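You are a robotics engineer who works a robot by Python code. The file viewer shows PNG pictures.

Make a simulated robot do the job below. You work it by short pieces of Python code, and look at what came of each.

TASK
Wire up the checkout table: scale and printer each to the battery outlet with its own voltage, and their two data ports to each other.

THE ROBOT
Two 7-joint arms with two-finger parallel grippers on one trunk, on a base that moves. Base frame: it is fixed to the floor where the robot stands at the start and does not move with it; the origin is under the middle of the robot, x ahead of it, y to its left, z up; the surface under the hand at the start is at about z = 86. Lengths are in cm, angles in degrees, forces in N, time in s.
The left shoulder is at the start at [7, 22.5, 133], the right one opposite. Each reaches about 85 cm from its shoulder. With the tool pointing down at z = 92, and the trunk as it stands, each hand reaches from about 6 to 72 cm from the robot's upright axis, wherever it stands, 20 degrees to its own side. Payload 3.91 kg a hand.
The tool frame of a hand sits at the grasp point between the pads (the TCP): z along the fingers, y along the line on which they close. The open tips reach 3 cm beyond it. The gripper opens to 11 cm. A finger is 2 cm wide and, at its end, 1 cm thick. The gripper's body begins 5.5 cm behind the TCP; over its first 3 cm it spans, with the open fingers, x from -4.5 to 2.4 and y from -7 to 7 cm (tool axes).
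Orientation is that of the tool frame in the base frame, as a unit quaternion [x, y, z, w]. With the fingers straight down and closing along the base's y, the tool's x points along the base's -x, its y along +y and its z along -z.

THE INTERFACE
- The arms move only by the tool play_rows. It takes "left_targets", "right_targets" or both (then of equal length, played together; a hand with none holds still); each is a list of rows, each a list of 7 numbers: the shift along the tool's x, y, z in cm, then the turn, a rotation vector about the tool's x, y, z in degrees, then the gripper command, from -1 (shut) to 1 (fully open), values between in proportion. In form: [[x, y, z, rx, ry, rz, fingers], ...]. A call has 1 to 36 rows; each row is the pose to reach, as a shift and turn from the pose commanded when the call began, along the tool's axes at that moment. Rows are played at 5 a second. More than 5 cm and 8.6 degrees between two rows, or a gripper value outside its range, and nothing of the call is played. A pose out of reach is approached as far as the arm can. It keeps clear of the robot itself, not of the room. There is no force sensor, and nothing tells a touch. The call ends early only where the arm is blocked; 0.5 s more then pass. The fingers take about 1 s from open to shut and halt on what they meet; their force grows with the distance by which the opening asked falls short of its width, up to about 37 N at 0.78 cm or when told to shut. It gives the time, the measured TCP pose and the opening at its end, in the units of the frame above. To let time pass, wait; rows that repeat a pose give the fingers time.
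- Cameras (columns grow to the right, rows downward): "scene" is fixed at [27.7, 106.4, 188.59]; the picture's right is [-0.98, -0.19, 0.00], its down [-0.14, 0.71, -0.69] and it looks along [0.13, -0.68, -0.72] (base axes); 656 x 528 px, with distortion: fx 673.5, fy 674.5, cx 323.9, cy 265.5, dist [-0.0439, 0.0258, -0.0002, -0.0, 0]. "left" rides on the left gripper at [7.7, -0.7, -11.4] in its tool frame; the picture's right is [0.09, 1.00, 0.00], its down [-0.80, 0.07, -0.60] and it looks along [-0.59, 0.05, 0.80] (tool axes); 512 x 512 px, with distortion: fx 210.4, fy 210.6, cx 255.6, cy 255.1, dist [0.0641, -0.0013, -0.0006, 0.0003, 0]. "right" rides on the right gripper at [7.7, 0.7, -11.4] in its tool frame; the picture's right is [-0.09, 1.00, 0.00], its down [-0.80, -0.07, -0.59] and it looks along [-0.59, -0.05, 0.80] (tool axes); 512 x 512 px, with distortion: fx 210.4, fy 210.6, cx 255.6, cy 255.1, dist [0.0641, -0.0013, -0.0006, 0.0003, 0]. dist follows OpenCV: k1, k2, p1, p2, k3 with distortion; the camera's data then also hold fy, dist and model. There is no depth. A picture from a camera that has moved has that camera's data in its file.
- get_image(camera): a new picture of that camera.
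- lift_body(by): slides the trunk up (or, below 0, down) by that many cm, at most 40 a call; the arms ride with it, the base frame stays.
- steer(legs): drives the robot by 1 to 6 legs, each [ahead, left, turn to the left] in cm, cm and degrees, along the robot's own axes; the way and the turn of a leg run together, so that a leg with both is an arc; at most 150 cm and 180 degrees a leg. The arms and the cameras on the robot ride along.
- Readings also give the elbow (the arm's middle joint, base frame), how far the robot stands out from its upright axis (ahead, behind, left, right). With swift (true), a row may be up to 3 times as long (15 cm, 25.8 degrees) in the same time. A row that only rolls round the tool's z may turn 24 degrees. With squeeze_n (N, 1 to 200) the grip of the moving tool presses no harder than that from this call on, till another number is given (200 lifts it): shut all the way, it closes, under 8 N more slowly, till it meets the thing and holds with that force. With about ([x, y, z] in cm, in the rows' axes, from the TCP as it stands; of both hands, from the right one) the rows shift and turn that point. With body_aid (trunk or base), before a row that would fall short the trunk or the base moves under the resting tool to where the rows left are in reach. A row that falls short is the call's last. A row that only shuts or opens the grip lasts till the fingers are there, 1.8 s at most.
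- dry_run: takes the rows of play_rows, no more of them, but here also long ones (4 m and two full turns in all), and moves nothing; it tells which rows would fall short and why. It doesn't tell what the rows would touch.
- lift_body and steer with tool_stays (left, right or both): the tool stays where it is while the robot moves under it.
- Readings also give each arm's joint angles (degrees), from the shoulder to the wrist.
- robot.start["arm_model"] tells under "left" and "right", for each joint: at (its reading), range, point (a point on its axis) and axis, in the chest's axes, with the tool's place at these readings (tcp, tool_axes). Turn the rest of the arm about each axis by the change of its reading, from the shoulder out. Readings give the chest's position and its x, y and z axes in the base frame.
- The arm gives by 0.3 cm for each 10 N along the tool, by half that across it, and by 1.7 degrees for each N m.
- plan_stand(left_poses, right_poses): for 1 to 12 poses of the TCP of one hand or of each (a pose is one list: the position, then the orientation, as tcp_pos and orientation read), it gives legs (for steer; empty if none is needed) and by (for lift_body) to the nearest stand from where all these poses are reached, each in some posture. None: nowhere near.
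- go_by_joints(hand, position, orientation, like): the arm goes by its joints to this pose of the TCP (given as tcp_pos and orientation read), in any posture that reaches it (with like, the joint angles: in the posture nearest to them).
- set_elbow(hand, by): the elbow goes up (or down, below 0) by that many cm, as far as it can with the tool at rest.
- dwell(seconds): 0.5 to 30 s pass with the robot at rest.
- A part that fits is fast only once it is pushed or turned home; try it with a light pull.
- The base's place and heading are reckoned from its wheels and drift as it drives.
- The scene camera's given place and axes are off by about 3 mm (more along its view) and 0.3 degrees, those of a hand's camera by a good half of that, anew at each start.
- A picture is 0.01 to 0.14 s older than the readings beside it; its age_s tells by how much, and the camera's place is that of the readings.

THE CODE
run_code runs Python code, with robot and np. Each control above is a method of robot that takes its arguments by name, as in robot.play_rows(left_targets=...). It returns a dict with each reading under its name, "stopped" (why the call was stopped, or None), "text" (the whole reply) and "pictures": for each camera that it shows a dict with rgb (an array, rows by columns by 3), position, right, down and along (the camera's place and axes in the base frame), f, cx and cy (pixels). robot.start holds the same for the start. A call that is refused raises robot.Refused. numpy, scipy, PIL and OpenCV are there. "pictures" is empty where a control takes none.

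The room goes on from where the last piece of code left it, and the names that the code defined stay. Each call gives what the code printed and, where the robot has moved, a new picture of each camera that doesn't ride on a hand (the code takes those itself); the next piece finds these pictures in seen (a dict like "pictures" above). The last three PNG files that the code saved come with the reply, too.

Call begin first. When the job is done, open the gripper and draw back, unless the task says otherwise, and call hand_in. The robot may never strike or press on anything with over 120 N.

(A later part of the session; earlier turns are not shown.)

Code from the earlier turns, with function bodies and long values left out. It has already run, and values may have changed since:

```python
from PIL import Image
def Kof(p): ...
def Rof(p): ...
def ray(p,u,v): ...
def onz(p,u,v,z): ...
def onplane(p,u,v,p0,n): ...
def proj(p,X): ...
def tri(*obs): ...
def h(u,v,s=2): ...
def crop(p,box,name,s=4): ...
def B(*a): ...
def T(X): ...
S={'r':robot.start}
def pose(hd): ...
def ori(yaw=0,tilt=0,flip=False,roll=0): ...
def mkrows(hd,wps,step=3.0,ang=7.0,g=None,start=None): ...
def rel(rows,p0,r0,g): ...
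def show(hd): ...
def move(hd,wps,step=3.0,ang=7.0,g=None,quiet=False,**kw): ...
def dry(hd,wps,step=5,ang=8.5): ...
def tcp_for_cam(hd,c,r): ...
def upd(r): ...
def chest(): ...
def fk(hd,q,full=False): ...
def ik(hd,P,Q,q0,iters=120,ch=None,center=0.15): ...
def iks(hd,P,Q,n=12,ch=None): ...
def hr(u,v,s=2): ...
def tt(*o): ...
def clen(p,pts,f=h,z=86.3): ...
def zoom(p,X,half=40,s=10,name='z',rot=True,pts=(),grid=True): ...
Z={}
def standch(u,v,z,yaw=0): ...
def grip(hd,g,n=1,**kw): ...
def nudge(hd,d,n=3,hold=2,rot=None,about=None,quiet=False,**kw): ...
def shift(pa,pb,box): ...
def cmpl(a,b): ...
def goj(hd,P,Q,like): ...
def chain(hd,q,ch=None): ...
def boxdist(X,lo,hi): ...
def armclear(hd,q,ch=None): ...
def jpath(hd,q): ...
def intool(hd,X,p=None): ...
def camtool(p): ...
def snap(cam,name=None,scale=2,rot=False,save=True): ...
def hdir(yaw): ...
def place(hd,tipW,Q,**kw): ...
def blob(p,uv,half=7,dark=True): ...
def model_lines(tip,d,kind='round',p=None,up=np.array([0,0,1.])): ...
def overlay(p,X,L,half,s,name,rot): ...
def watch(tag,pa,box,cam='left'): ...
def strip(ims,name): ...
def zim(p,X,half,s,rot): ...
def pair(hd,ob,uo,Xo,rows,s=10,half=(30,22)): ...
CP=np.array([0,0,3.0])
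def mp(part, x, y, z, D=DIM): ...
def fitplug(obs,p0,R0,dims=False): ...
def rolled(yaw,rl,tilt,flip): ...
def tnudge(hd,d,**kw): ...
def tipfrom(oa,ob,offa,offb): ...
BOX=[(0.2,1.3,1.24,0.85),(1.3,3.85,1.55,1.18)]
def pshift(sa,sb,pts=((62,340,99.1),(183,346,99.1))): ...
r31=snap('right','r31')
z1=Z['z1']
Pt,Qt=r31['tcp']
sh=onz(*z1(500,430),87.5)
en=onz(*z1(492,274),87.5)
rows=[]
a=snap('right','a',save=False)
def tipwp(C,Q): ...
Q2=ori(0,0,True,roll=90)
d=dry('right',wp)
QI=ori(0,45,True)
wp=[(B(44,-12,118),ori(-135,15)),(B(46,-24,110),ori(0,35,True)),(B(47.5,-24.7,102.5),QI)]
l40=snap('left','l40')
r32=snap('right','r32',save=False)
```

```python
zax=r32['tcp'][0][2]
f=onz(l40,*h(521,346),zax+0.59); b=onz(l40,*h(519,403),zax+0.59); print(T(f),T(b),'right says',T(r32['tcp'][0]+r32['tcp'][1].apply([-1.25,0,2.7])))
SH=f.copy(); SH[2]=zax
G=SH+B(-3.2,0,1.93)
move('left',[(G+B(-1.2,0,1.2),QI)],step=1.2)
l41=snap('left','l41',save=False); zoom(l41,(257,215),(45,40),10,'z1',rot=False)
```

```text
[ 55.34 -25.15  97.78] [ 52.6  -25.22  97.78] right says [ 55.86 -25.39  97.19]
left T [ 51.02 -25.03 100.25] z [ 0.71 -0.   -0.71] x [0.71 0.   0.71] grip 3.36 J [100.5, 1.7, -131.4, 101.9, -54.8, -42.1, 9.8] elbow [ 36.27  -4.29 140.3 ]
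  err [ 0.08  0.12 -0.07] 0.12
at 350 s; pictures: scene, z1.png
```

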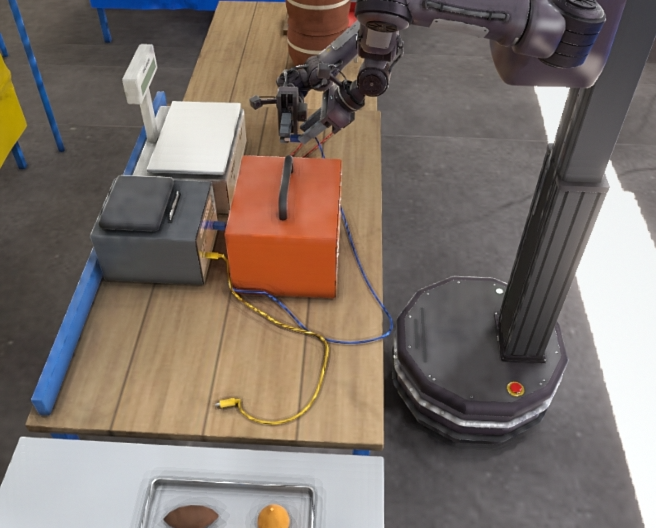

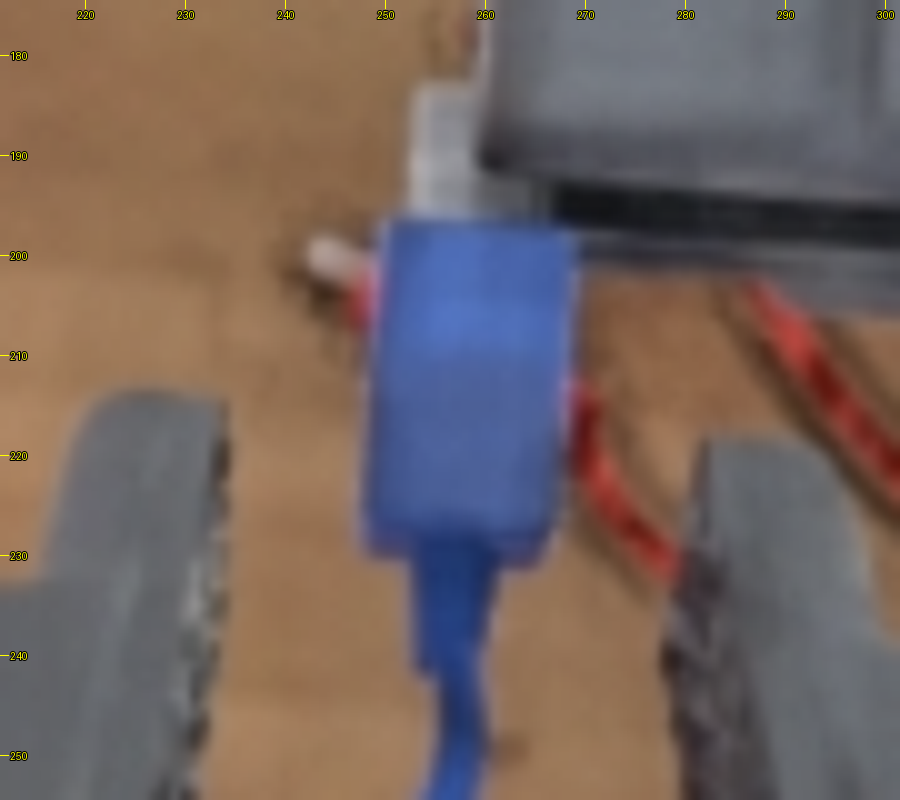

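```python
nudge('left',[1.68,-0.03,-1.15],n=3)
l42=snap('left','l42',save=False); zoom(l42,(257,215),(45,40),10,'z1',rot=False)
s=snap('scene','s',save=False); zoom(s,SH,(35,25),12,'z2',rot=False)
```

```text
nudge left [ 1.68 -0.03 -1.15] moved [ 1.58  0.07 -1.08] now [ 52.6  -24.97  99.17] z [ 0.71  0.   -0.71] grip 3.36
at 351 s; pictures: scene, z1.png, z2.png
```

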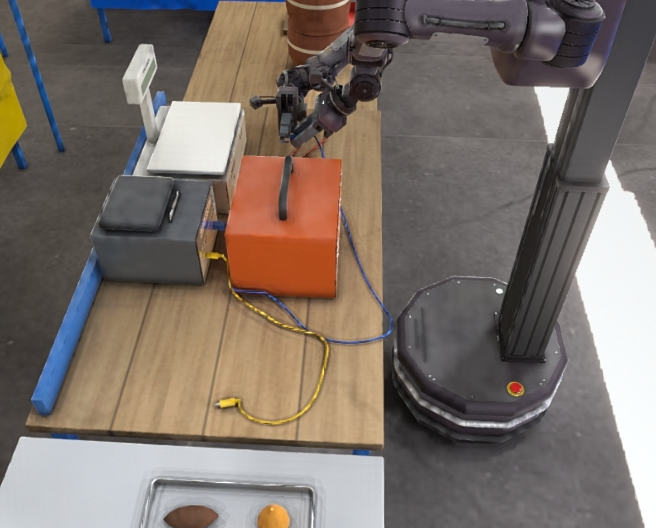

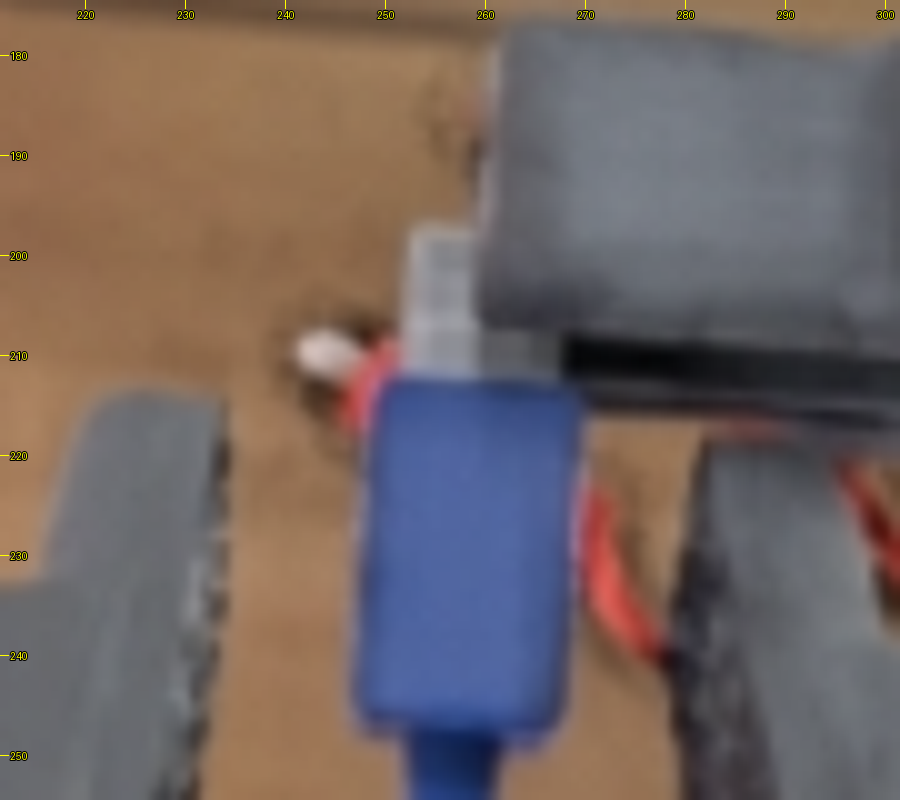

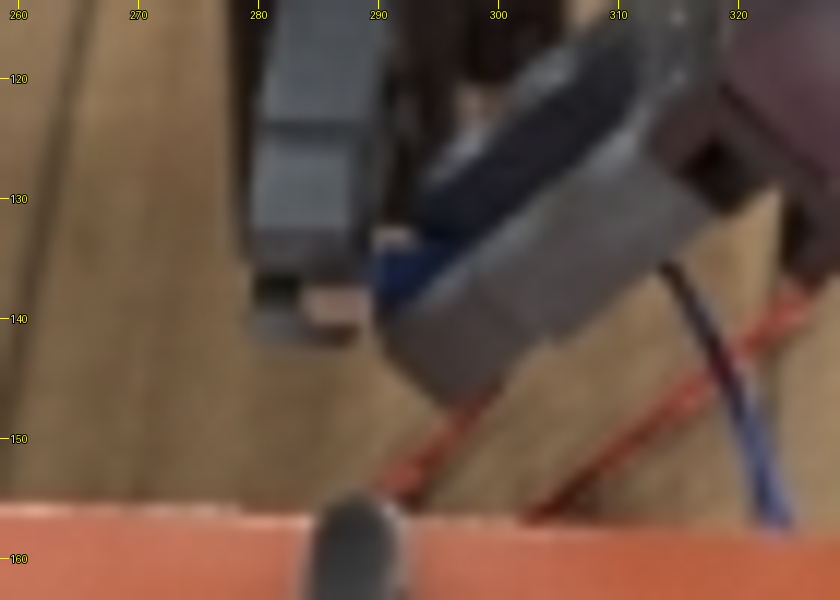

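```python
nudge('left',[-0.12,-0.04,0],n=1,hold=1)
grip('left',-1,3,squeeze_n=200)
grip('right',-0.55,2,squeeze_n=200)
nudge('right',[1,-6,0],n=3,hold=0)
l43=snap('left','l43',save=False); zoom(l43,(257,215),(45,40),10,'z1',rot=False)
QO=ori(74,45)
wp=[(B(57,-41,102),ori(0,0,True,roll=60)),(B(57,-42,102),ori(130,35)),(tcp_for_cam('right',B(55,-54,101),QO),QO)]
d=dry('right',wp)
if 'every row' in d['text']: move('right',wp,g=1.0)
r33=snap('right','r33',rot=True)
```

```text
nudge left [-0.12 -0.04  0.  ] moved [0.   0.1  0.02] now [ 52.61 -24.86  99.19] z [ 0.71 -0.   -0.71] grip 3.36
grip left 1.49 None
grip right 2.5 None
nudge right [ 1. -6.  0.] moved [ 0.78 -6.01 -0.19] now [ 57.97 -33.98  97.13] z [0. 1. 0.] grip 2.5
every row is in reach
right T [ 59.45 -41.25  98.4 ] z [ 0.19  0.68 -0.71] x [-0.19 -0.68 -0.71] grip 11.01 J [72.1, 44.3, -95.8, 72.9, -36.1, 25.1, 49.1] elbow [ 28.15 -68.51 128.9 ]
  err [ 0.05 -0.04  0.02] 0.51
at 362 s; pictures: scene, z1.png, r33.png
```

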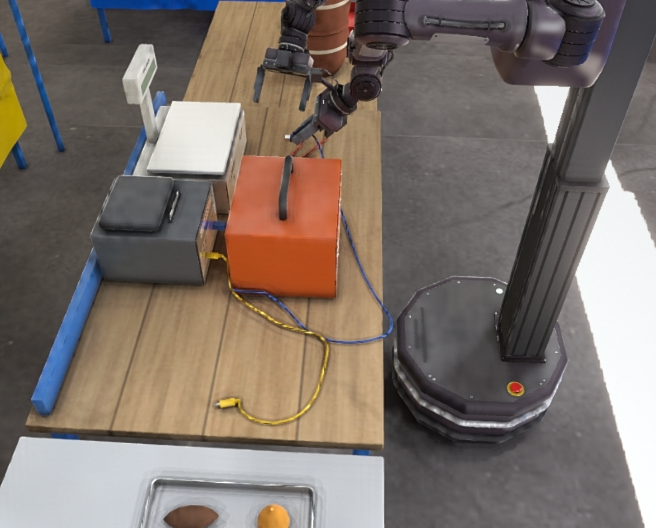

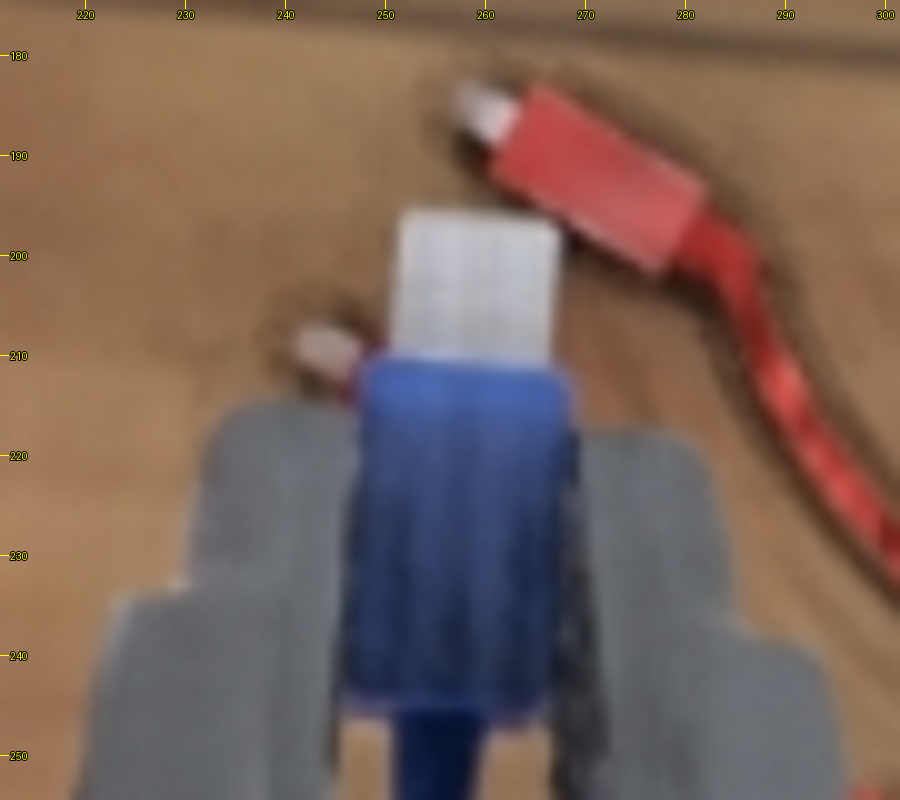

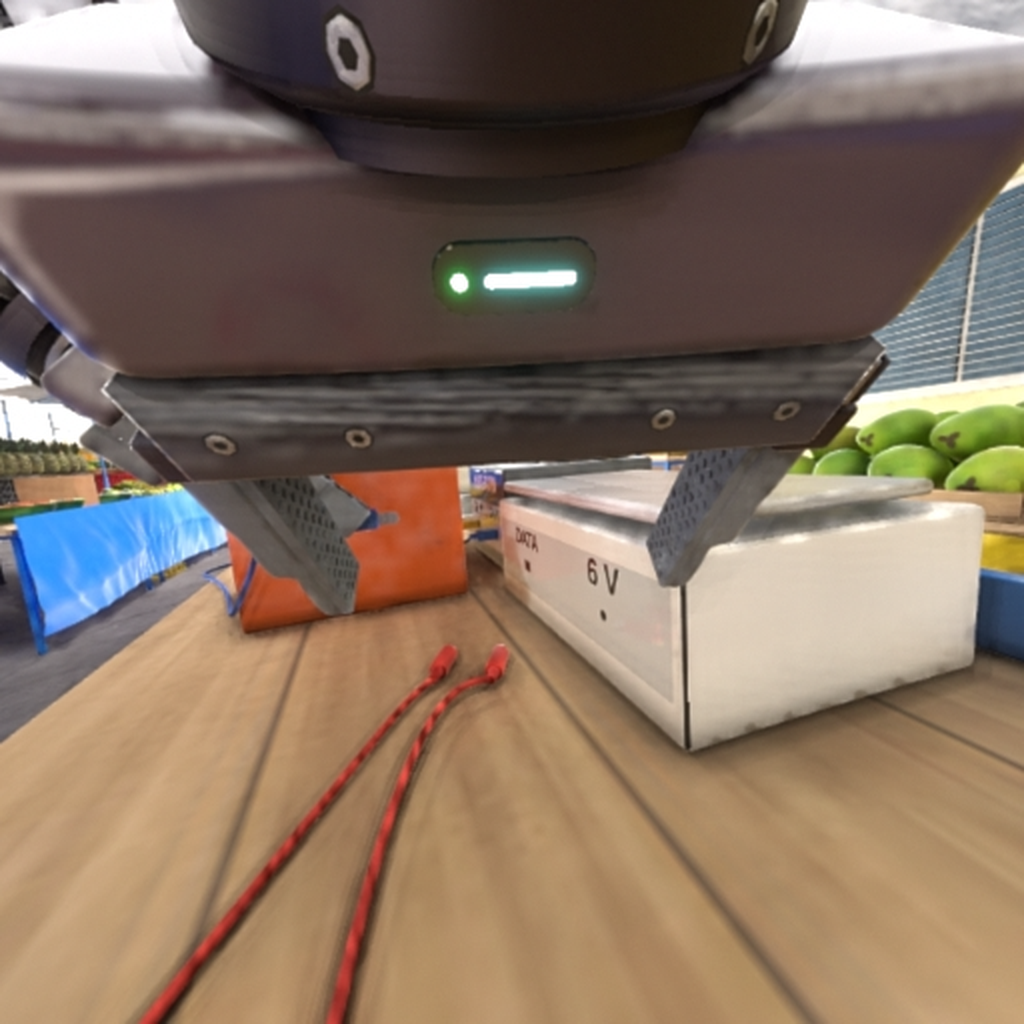

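```python
tipX,e=tri((l43,259.6,196.2),(r33,*hr(398,518))); print(T(tipX),e)
TIP=intool('left',tipX,l43); print(TIP)
SOCK,e=tri((l40,*h(427,212)),(r33,*hr(528,566))); print(T(SOCK),e)
QI=ori(0,45,True)
move('left',[(SOCK+B(-4,-3,2)-QI.apply(TIP),QI)],step=1.5); print('clear',armclear('left',S['r']['left_joint angles']))
move('left',[(SOCK+B(-2,0,0)-QI.apply(TIP),QI)],step=1.0); print('clear',armclear('left',S['r']['left_joint angles']))
QO=ori(72,45)
move('right',[(tcp_for_cam('right',B(53.5,-50,98),QO),QO)],step=2)
r34=snap('right','r34',rot=True); l44=snap('left','l44',save=False)
zoom(l44,(257,205),(45,45),10,'z1',rot=False); zoom(r34,SOCK-hdir(0)*2.5,(32,22),16,'z2')
```

```text
[ 56.94 -25.23  96.97] [0.1 0.1]
[1.47 0.18 4.69]
[ 68.24 -18.85  90.24] [0.01 0.01]
left T [ 59.95 -21.76  94.36] z [ 0.71  0.   -0.7 ] x [ 0.7  -0.    0.71] grip 1.49 J [86.3, 12.8, -126.5, 83.3, -35.3, -42.3, -24.8] elbow [ 36.06   1.59 132.4 ]
  err [ 0.06 -0.09 -0.15] 0.39
clear 11.1
left T [ 61.98 -18.54  92.5 ] z [ 0.7   0.   -0.71] x [ 0.71 -0.    0.7 ] grip 1.49 J [84.0, 16.3, -127.4, 79.7, -28.6, -39.5, -32.2] elbow [ 35.41   2.93 131.19]
  err [ 0.1   0.14 -0.01] 0.39
clear 7.8
right T [ 58.29 -37.16  95.4 ] z [ 0.23  0.67 -0.71] x [-0.22 -0.67 -0.71] grip 11.01 J [68.4, 42.1, -95.4, 76.2, -31.1, 17.5, 52.9] elbow [ 28.65 -67.48 126.7 ]
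  err [-0.05  0.21  0.02] 0.69
at 367 s; pictures: scene, r34.png, z1.png, z2.png
```

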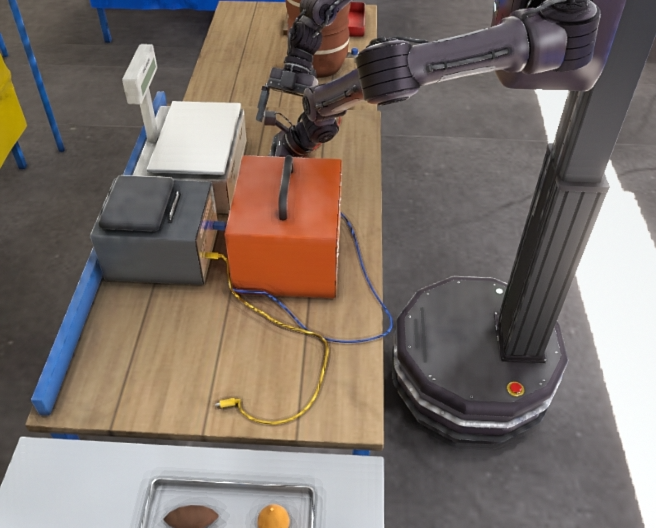

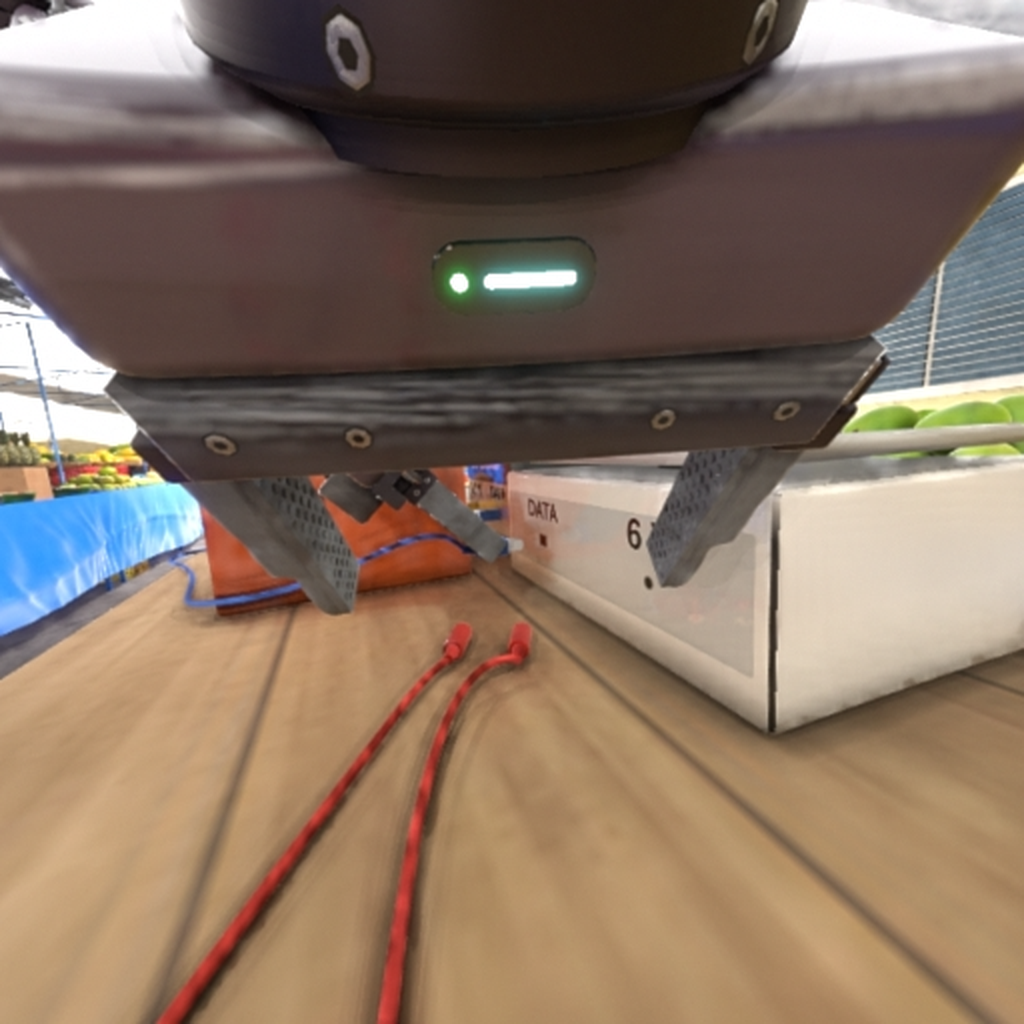

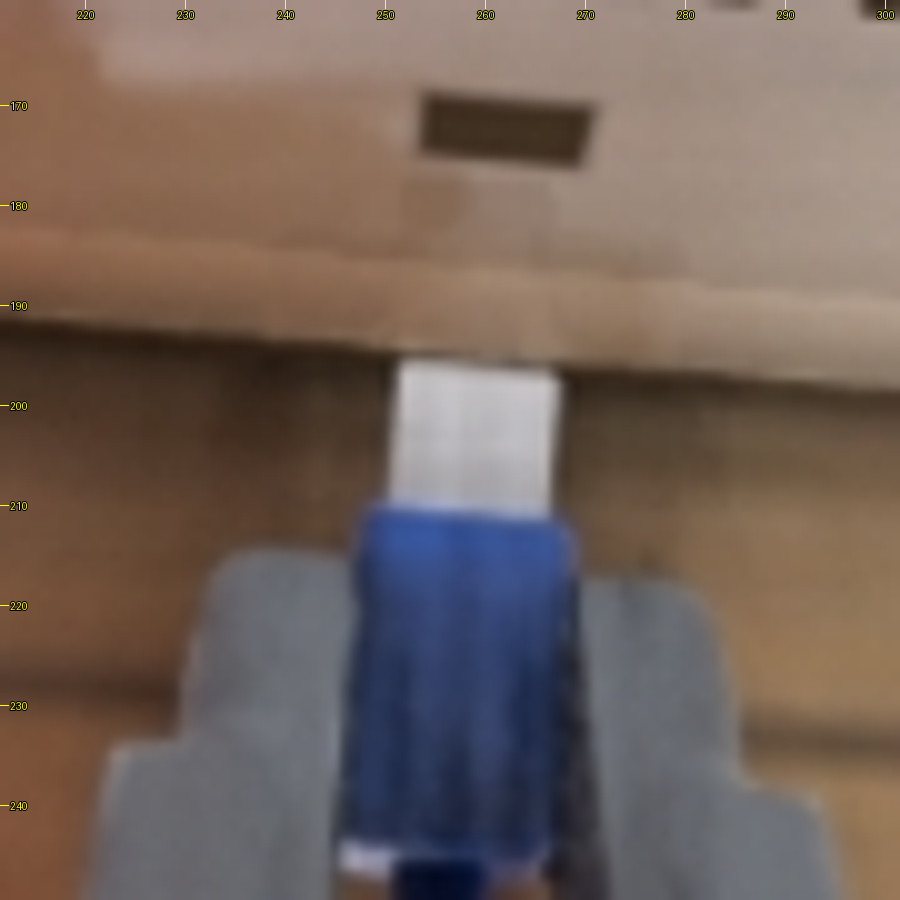

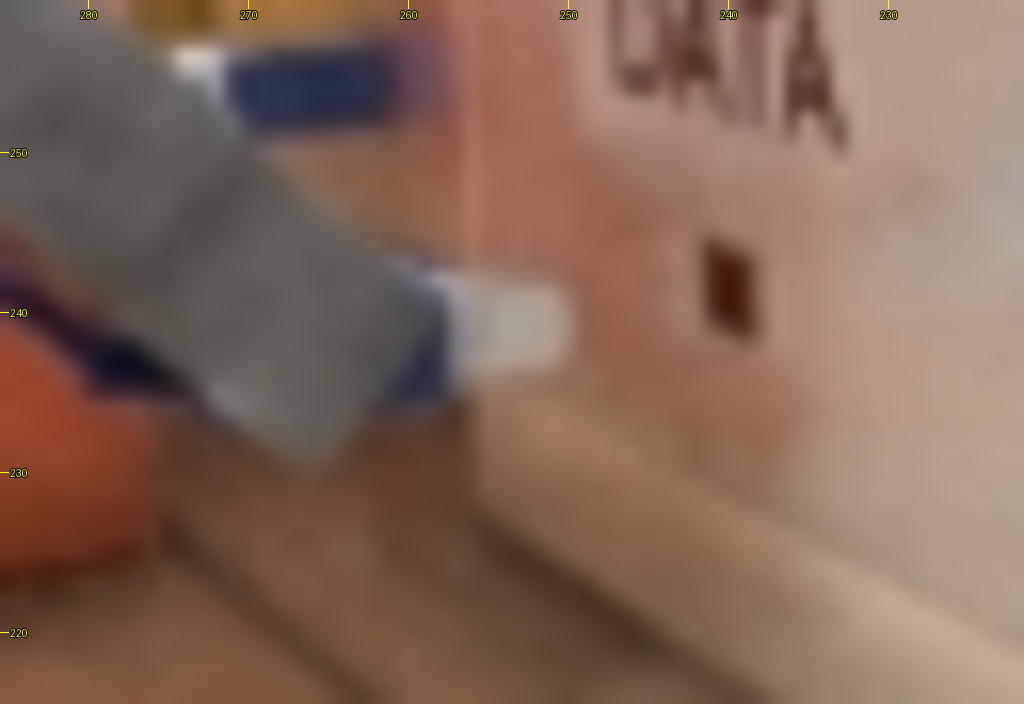

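```python
z1,z2=Z['z1'],Z['z2']
sr=blob(l44,z1(506,130)[1:],(12,7)); sl=blob(r34,z2(730,290)[1:],(4,6))
SOCK,e=tri(sr,sl); print(T(SOCK),e)
tipX=tipfrom(z1(480,365),z2(573,325),B(0,0,0.22),B(0,-0.62,0)); dl=T(SOCK-tipX); print(T(tipX),'delta',dl)
a=T(onz(*z1(480,365),tipX[2]+.4)); b=T(onz(*z1(446,845),tipX[2]+.5)); py=np.degrees(np.arctan2(a[1]-b[1],a[0]-b[0])); print('plug yaw',py)
a=T(onz(*z1(5,318),86.1)); b=T(onz(*z1(895,391),86.1)); fy=np.degrees(np.arctan2(b[0]-a[0],a[1]-b[1])); print('face yaw',fy,a,b)
overlay(r34,tipX,model_lines(tipX,hdir(0),BOX),(30,20),16,'z3',True)
nudge('left',dl-[0.45,0,0],rot=[0,0,np.clip(fy-py,-1.5,1.5)],about=tipX,n=3,hold=3)
r35=snap('right','r35',save=False); l45=snap('left','l45',save=False)
zoom(l45,(259,201),(24,20),18,'z1',rot=False); zoom(r35,SOCK-hdir(0)*1.0,(22,16),20,'z2')
```

```text
[ 68.24 -18.79  90.46] [0. 0.]
[ 66.23 -18.72  90.46] delta [ 2.01 -0.07 -0.  ]
plug yaw -0.35266488261257894
face yaw 0.3266681795045034 [ 68.31 -14.29  86.1 ] [ 68.36 -23.1   86.1 ]
nudge left [ 1.56 -0.07 -0.  ] moved [ 1.49 -0.12 -0.03] now [ 63.49 -18.66  92.47] z [ 0.71  0.01 -0.71] grip 1.49
at 368 s; pictures: scene, z3.png, z1.png, z2.png
```

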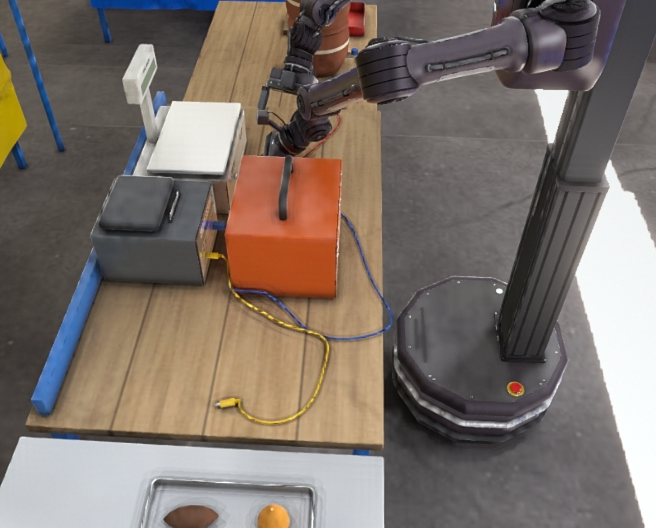

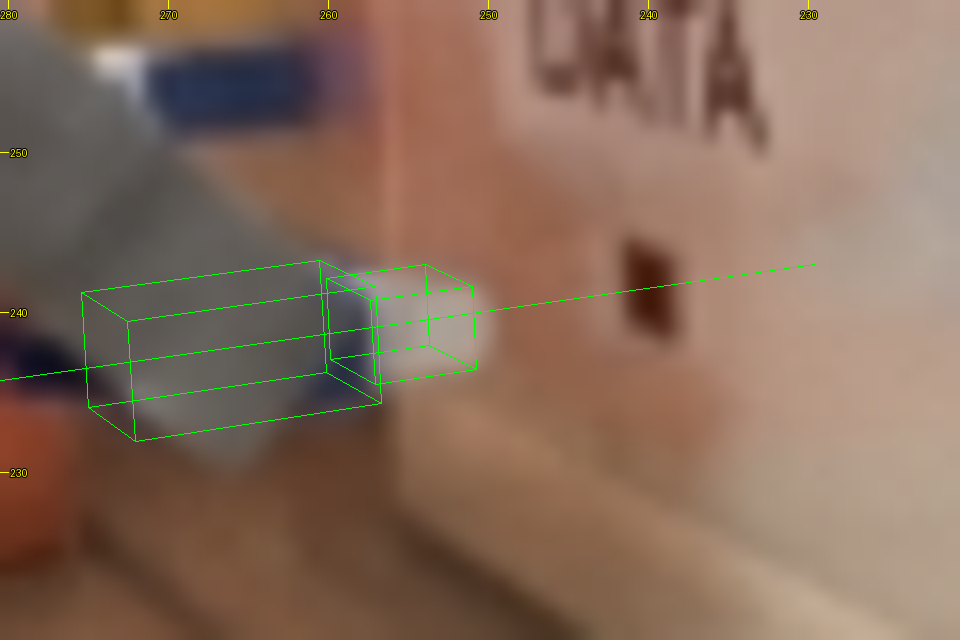

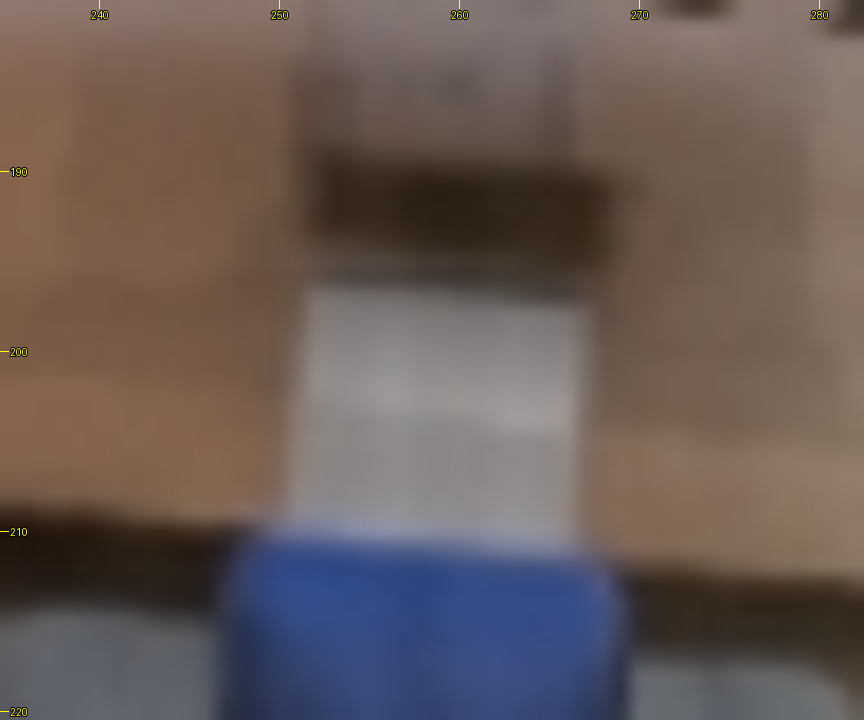

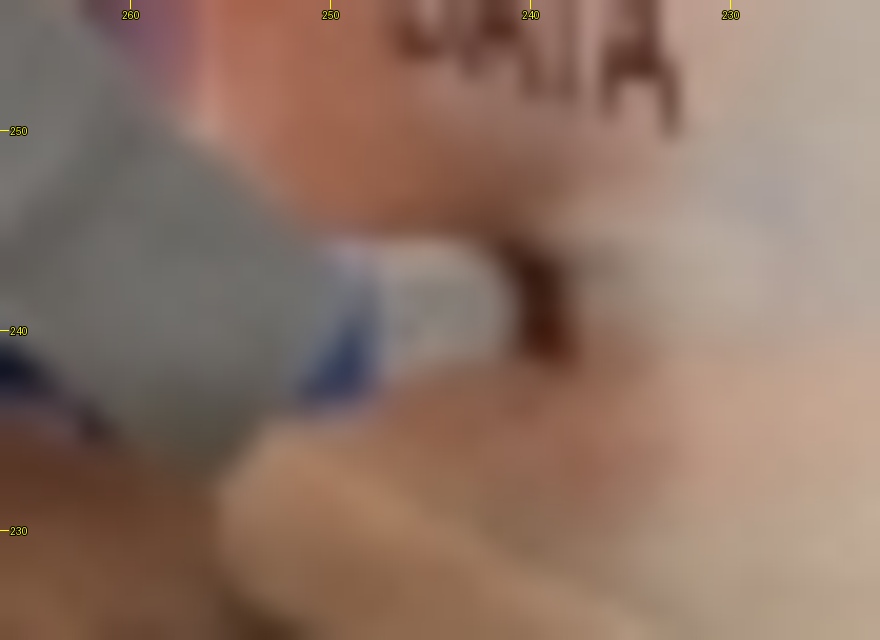

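```python
rows=[]; BX=(110,150,170,270)
nudge('left',[0.15,-0.03,-0.04],n=1,hold=2)
for i,d in enumerate([0.7,0.7,0.7]):
    nudge('left',[d,0,0],n=3,hold=3); a,b=pair('left','right',(259,204),(245,240),rows); sh_=shift(r35,b,BX); print(sh_,S['r']['chest axes'][2])
    if abs(sh_[0][0])>3: break
Image.fromarray(np.vstack(rows)).save('z1.png')
```

```text
nudge left [ 0.15 -0.03 -0.04] moved [0.11 0.05 0.02] now [ 63.6  -18.61  92.49] z [ 0.71  0.01 -0.71] grip 1.49
nudge left [ 0.7 -0.   0. ] moved [ 0.63 -0.05 -0.02] now [ 64.23 -18.67  92.47] z [ 0.7   0.01 -0.71] grip 1.49
(array([ 0.43, -0.03]), 0.994) [0.005, -0.0001, 1.0]
nudge left [ 0.7 -0.   0. ] moved [ 0.59 -0.1   0.08] now [ 64.82 -18.77  92.55] z [ 0.7   0.01 -0.71] grip 1.49
(array([-0.15, -0.07]), 0.997) [0.0041, -0.0002, 1.0]
nudge left [ 0.7 -0.   0. ] moved [ 0.45 -0.    0.  ] now [ 65.27 -18.77  92.55] z [ 0.7   0.01 -0.72] grip 1.49
(array([-0.54,  0.14]), 0.994) [0.0034, -0.0002, 1.0]
at 373 s; pictures: scene, z1.png
```

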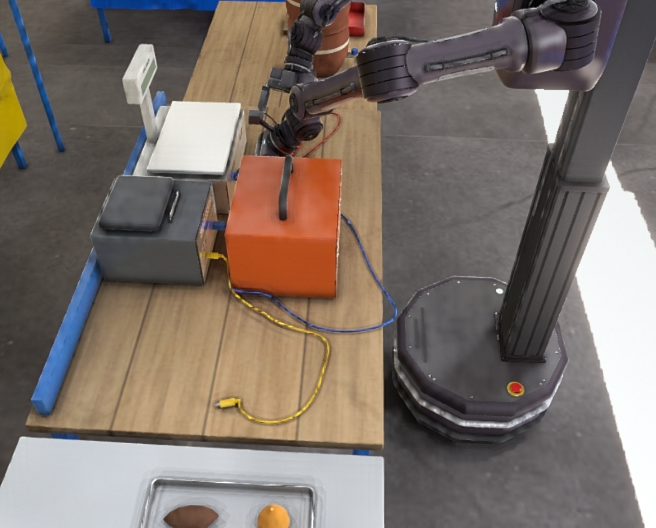

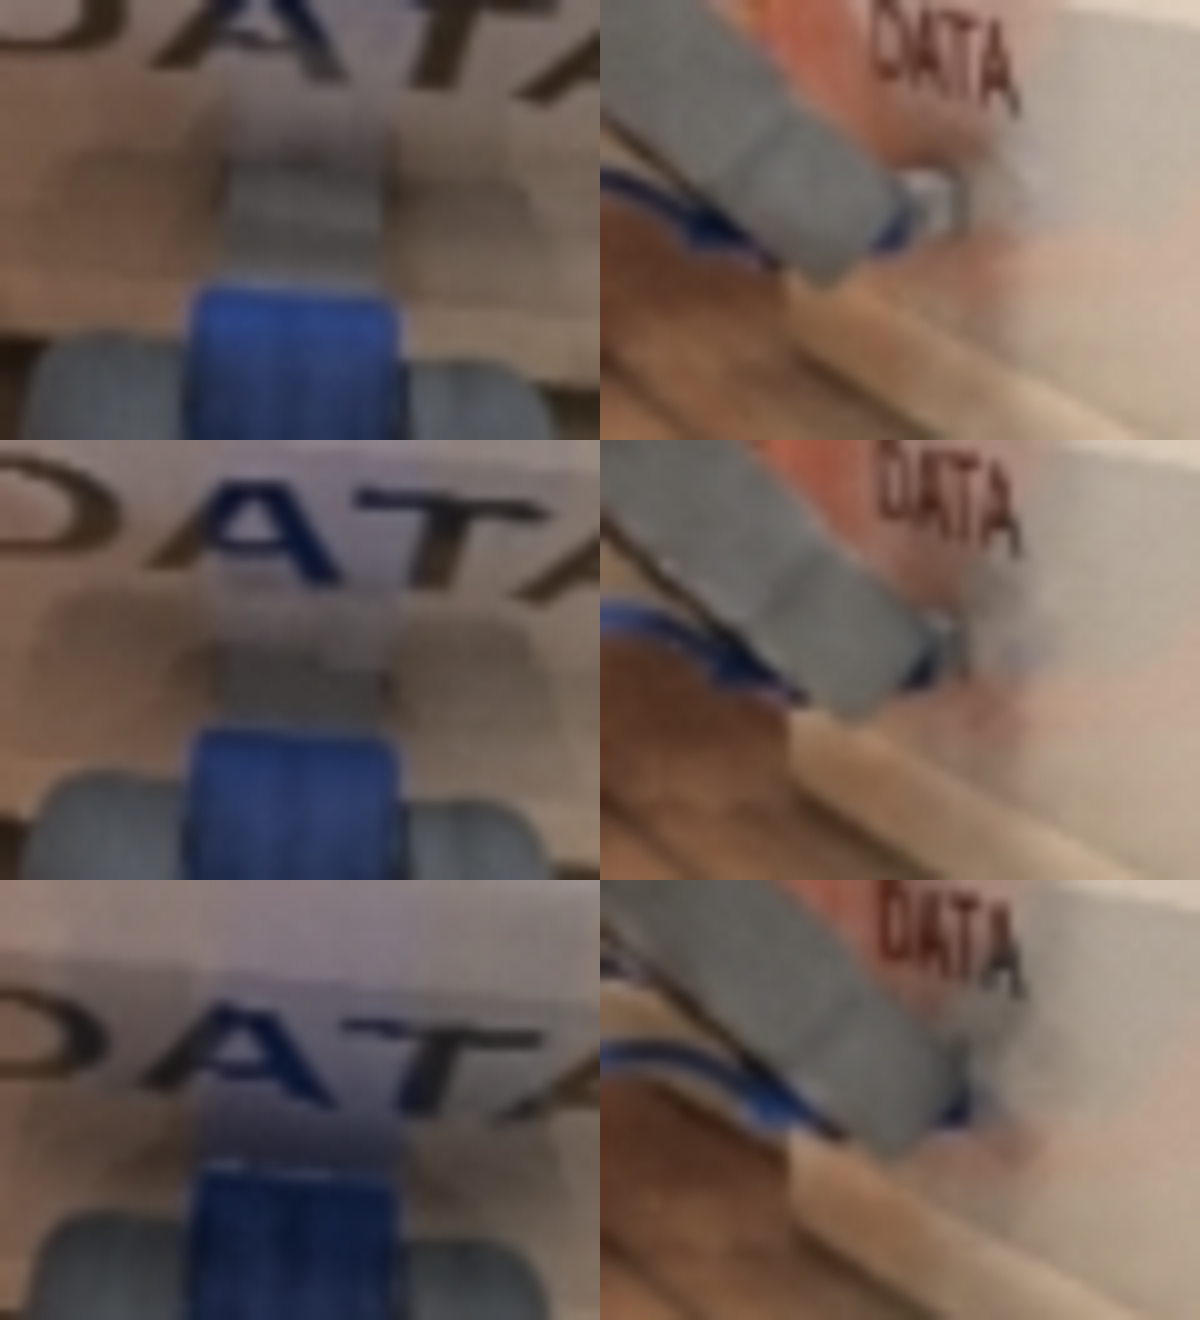

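```python
rows=[]
nudge('left',[0.4,0,0],n=2,hold=3); a,b=pair('left','right',(259,204),(245,240),rows); print(shift(r35,b,BX))
nudge('left',[-0.85,0,0],n=2,hold=2)
grip('left',-1,2,squeeze_n=3)
nudge('left',[-0.8,0,0],n=5,hold=2); a,b=pair('left','right',(259,204),(245,240),rows); print(shift(r35,b,BX))
Image.fromarray(np.vstack(rows)).save('z1.png')
```

```text
nudge left [0.4 0.  0. ] moved [0.01 0.01 0.  ] now [ 65.28 -18.76  92.55] z [ 0.7   0.01 -0.72] grip 1.49
(array([-1.49,  0.31]), 0.989)
nudge left [-0.85  0.    0.  ] moved [-0.02 -0.01 -0.03] now [ 65.26 -18.76  92.52] z [ 0.7   0.01 -0.71] grip 1.49
grip left 1.55 None
nudge left [-0.8 -0.   0. ] moved [-0.49 -0.1   0.08] now [ 64.78 -18.86  92.61] z [ 0.71  0.01 -0.7 ] grip 1.58
(array([1.04, 0.11]), 0.975)
at 377 s; pictures: scene, z1.png
```

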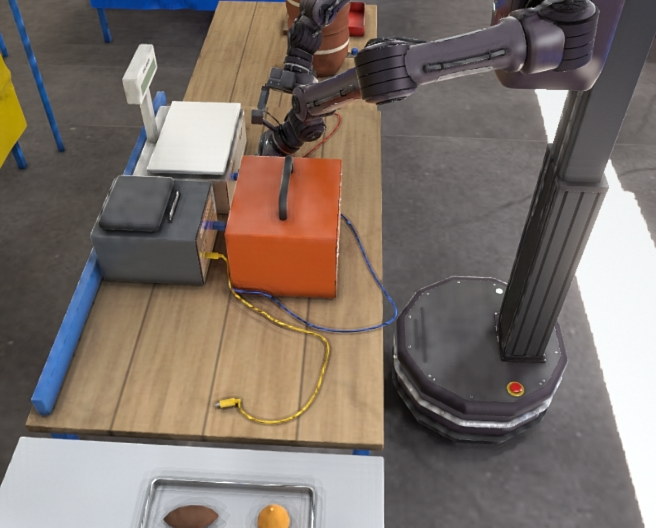

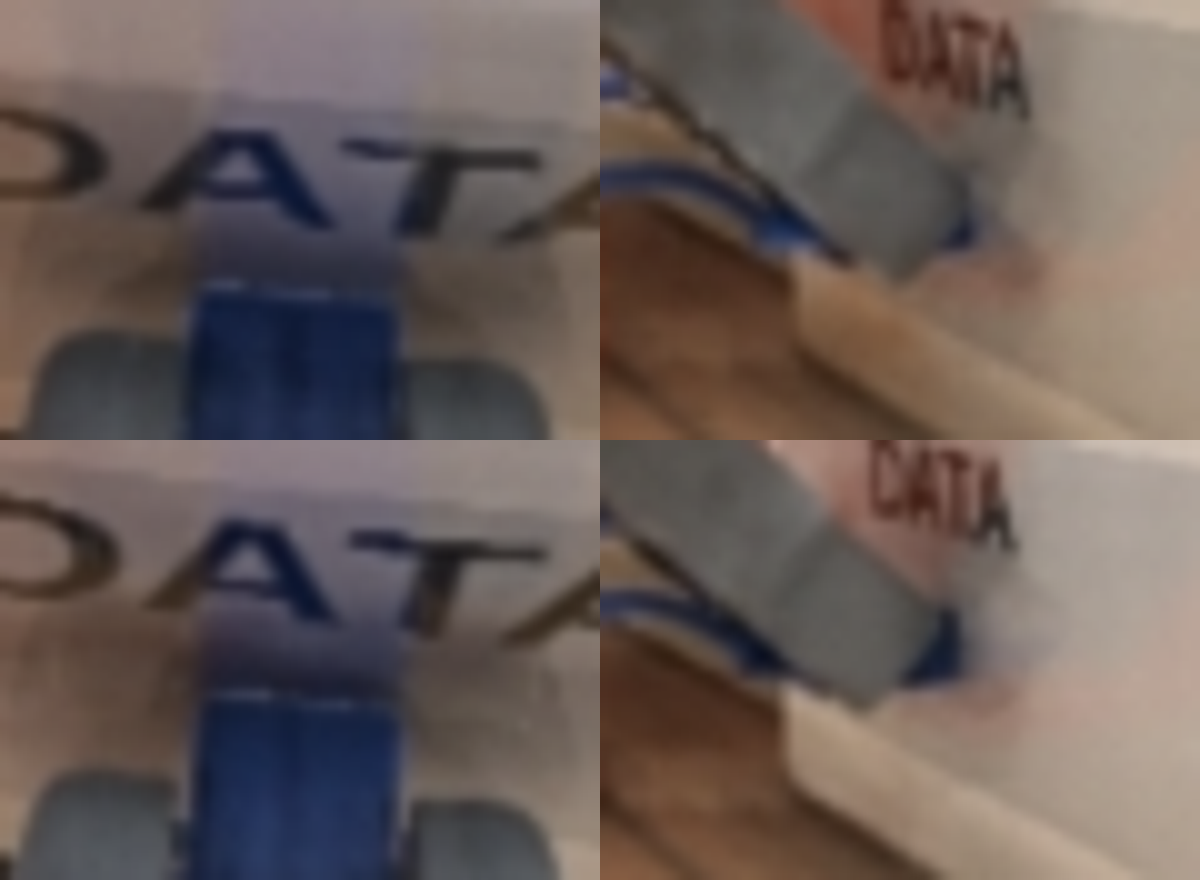

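```python
grip('left',-0.35,2,squeeze_n=200)
nudge('left',[-1.5,-0.3,5],n=3,hold=0)
move('right',[(tcp_for_cam('right',B(50,-56,106),QO),QO)],quiet=True)
QL=ori(-70,32); PLo=tcp_for_cam('left',B(60,-2,111),QL); print(T(PLo))
wp=[(B(59,-20,110),ori(0,35,True)),(B(58,-14,118),ori(-130,20)),(PLo+[0,0,5],QL),(PLo,QL)]
d=dry('left',wp)
if 'every row' in d['text']: move('left',wp,g=1.0)
l46=snap('left','l46',rot=True)
QR=ori(58,45,True)
print(iks('right',B(60,-30,95),QR,n=5))
wp=[(B(50,-44,108),ori(130,25)),(B(52,-40,106),ori(0,10,True)),(B(57,-35,102),ori(58,40,True))]
dry('right',wp)
```

```text
grip left 3.59 None
nudge left [-1.5 -0.3  5. ] moved [-1.46 -0.22  4.91] now [ 62.95 -19.01  97.39] z [ 0.7   0.01 -0.71] grip 3.59
[ 64.96 -13.57 105.41]
every row is in reach
left T [ 65.08 -13.67 105.41] z [ 0.18 -0.49 -0.85] x [-0.29  0.8  -0.53] grip 11.02 J [84.9, 32.0, -96.8, 62.9, -53.3, 19.5, 55.8] elbow [ 33.26  10.6  133.55]
  err [ 0.12 -0.09 -0.  ] 0.27
[(array([  63.,   33.,  -91.,   75.,  -26.,    1., -115.]), 56, 0, array([ 30., -63., 124.]))]
every row is in reach
at 388 s; pictures: scene, l46.png
```

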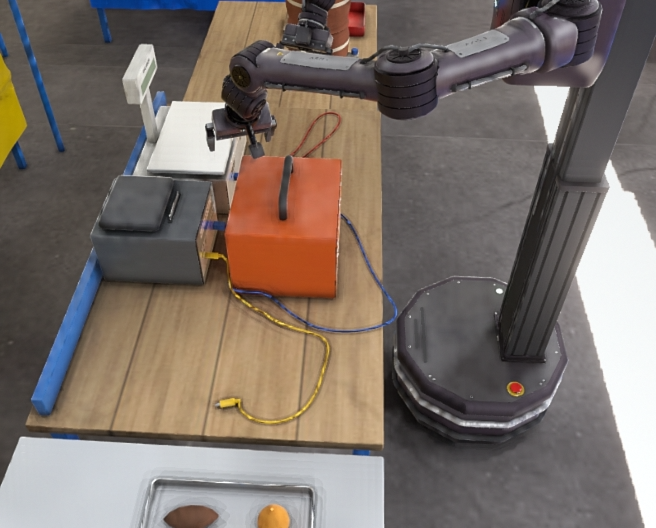

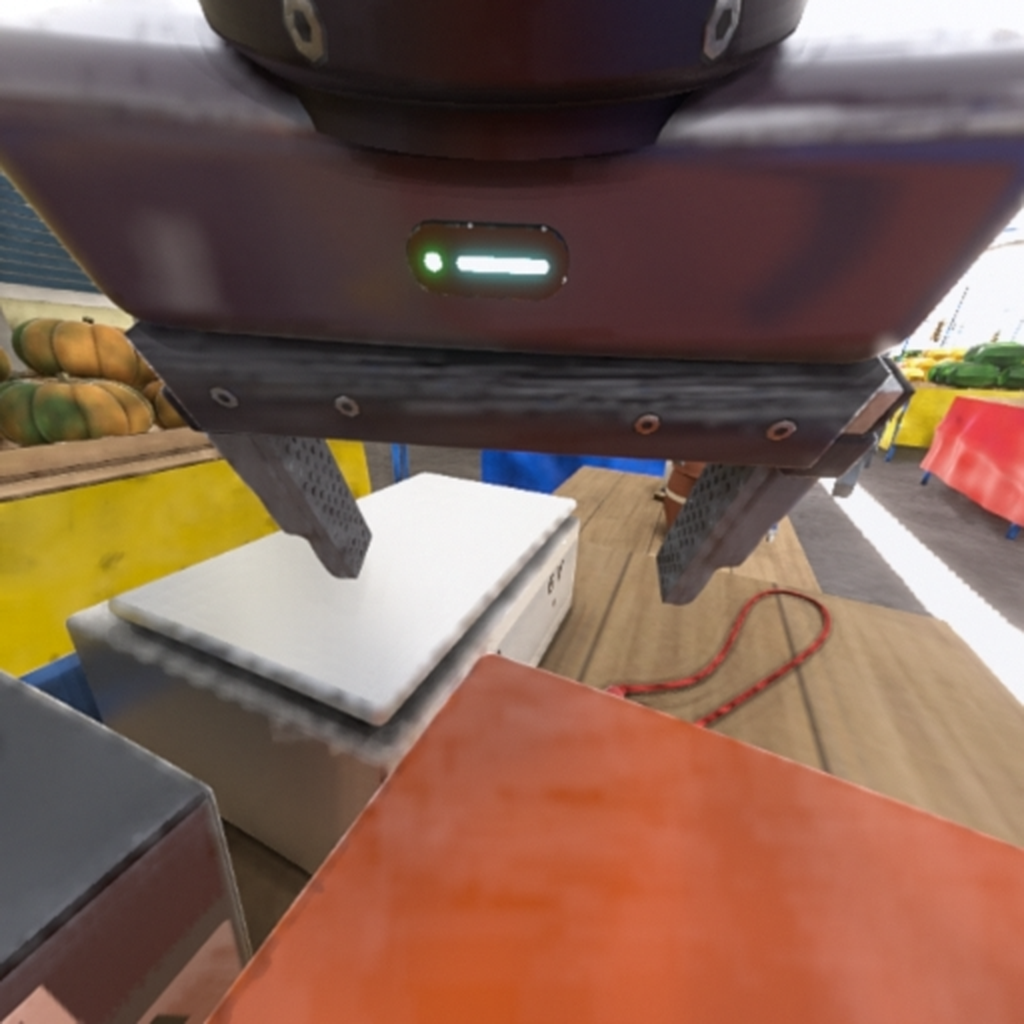

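```python
move('right',wp+[(B(60.3,-30.5,94),QR)],g=-0.4)
r36=snap('right','r36'); zoom(r36,(257,225),(50,45),10,'z1',rot=False)
```

```text
right T [ 60.09 -30.49  94.26] z [ 0.37  0.6  -0.71] x [0.38 0.6  0.7 ] grip 3.29 J [80.6, 29.4, -122.0, 77.0, -7.9, 5.5, -96.0] elbow [ 32.89 -62.01 130.64]
  err [-0.21  0.01  0.26] 0.37
at 395 s; pictures: scene, r36.png, z1.png
```

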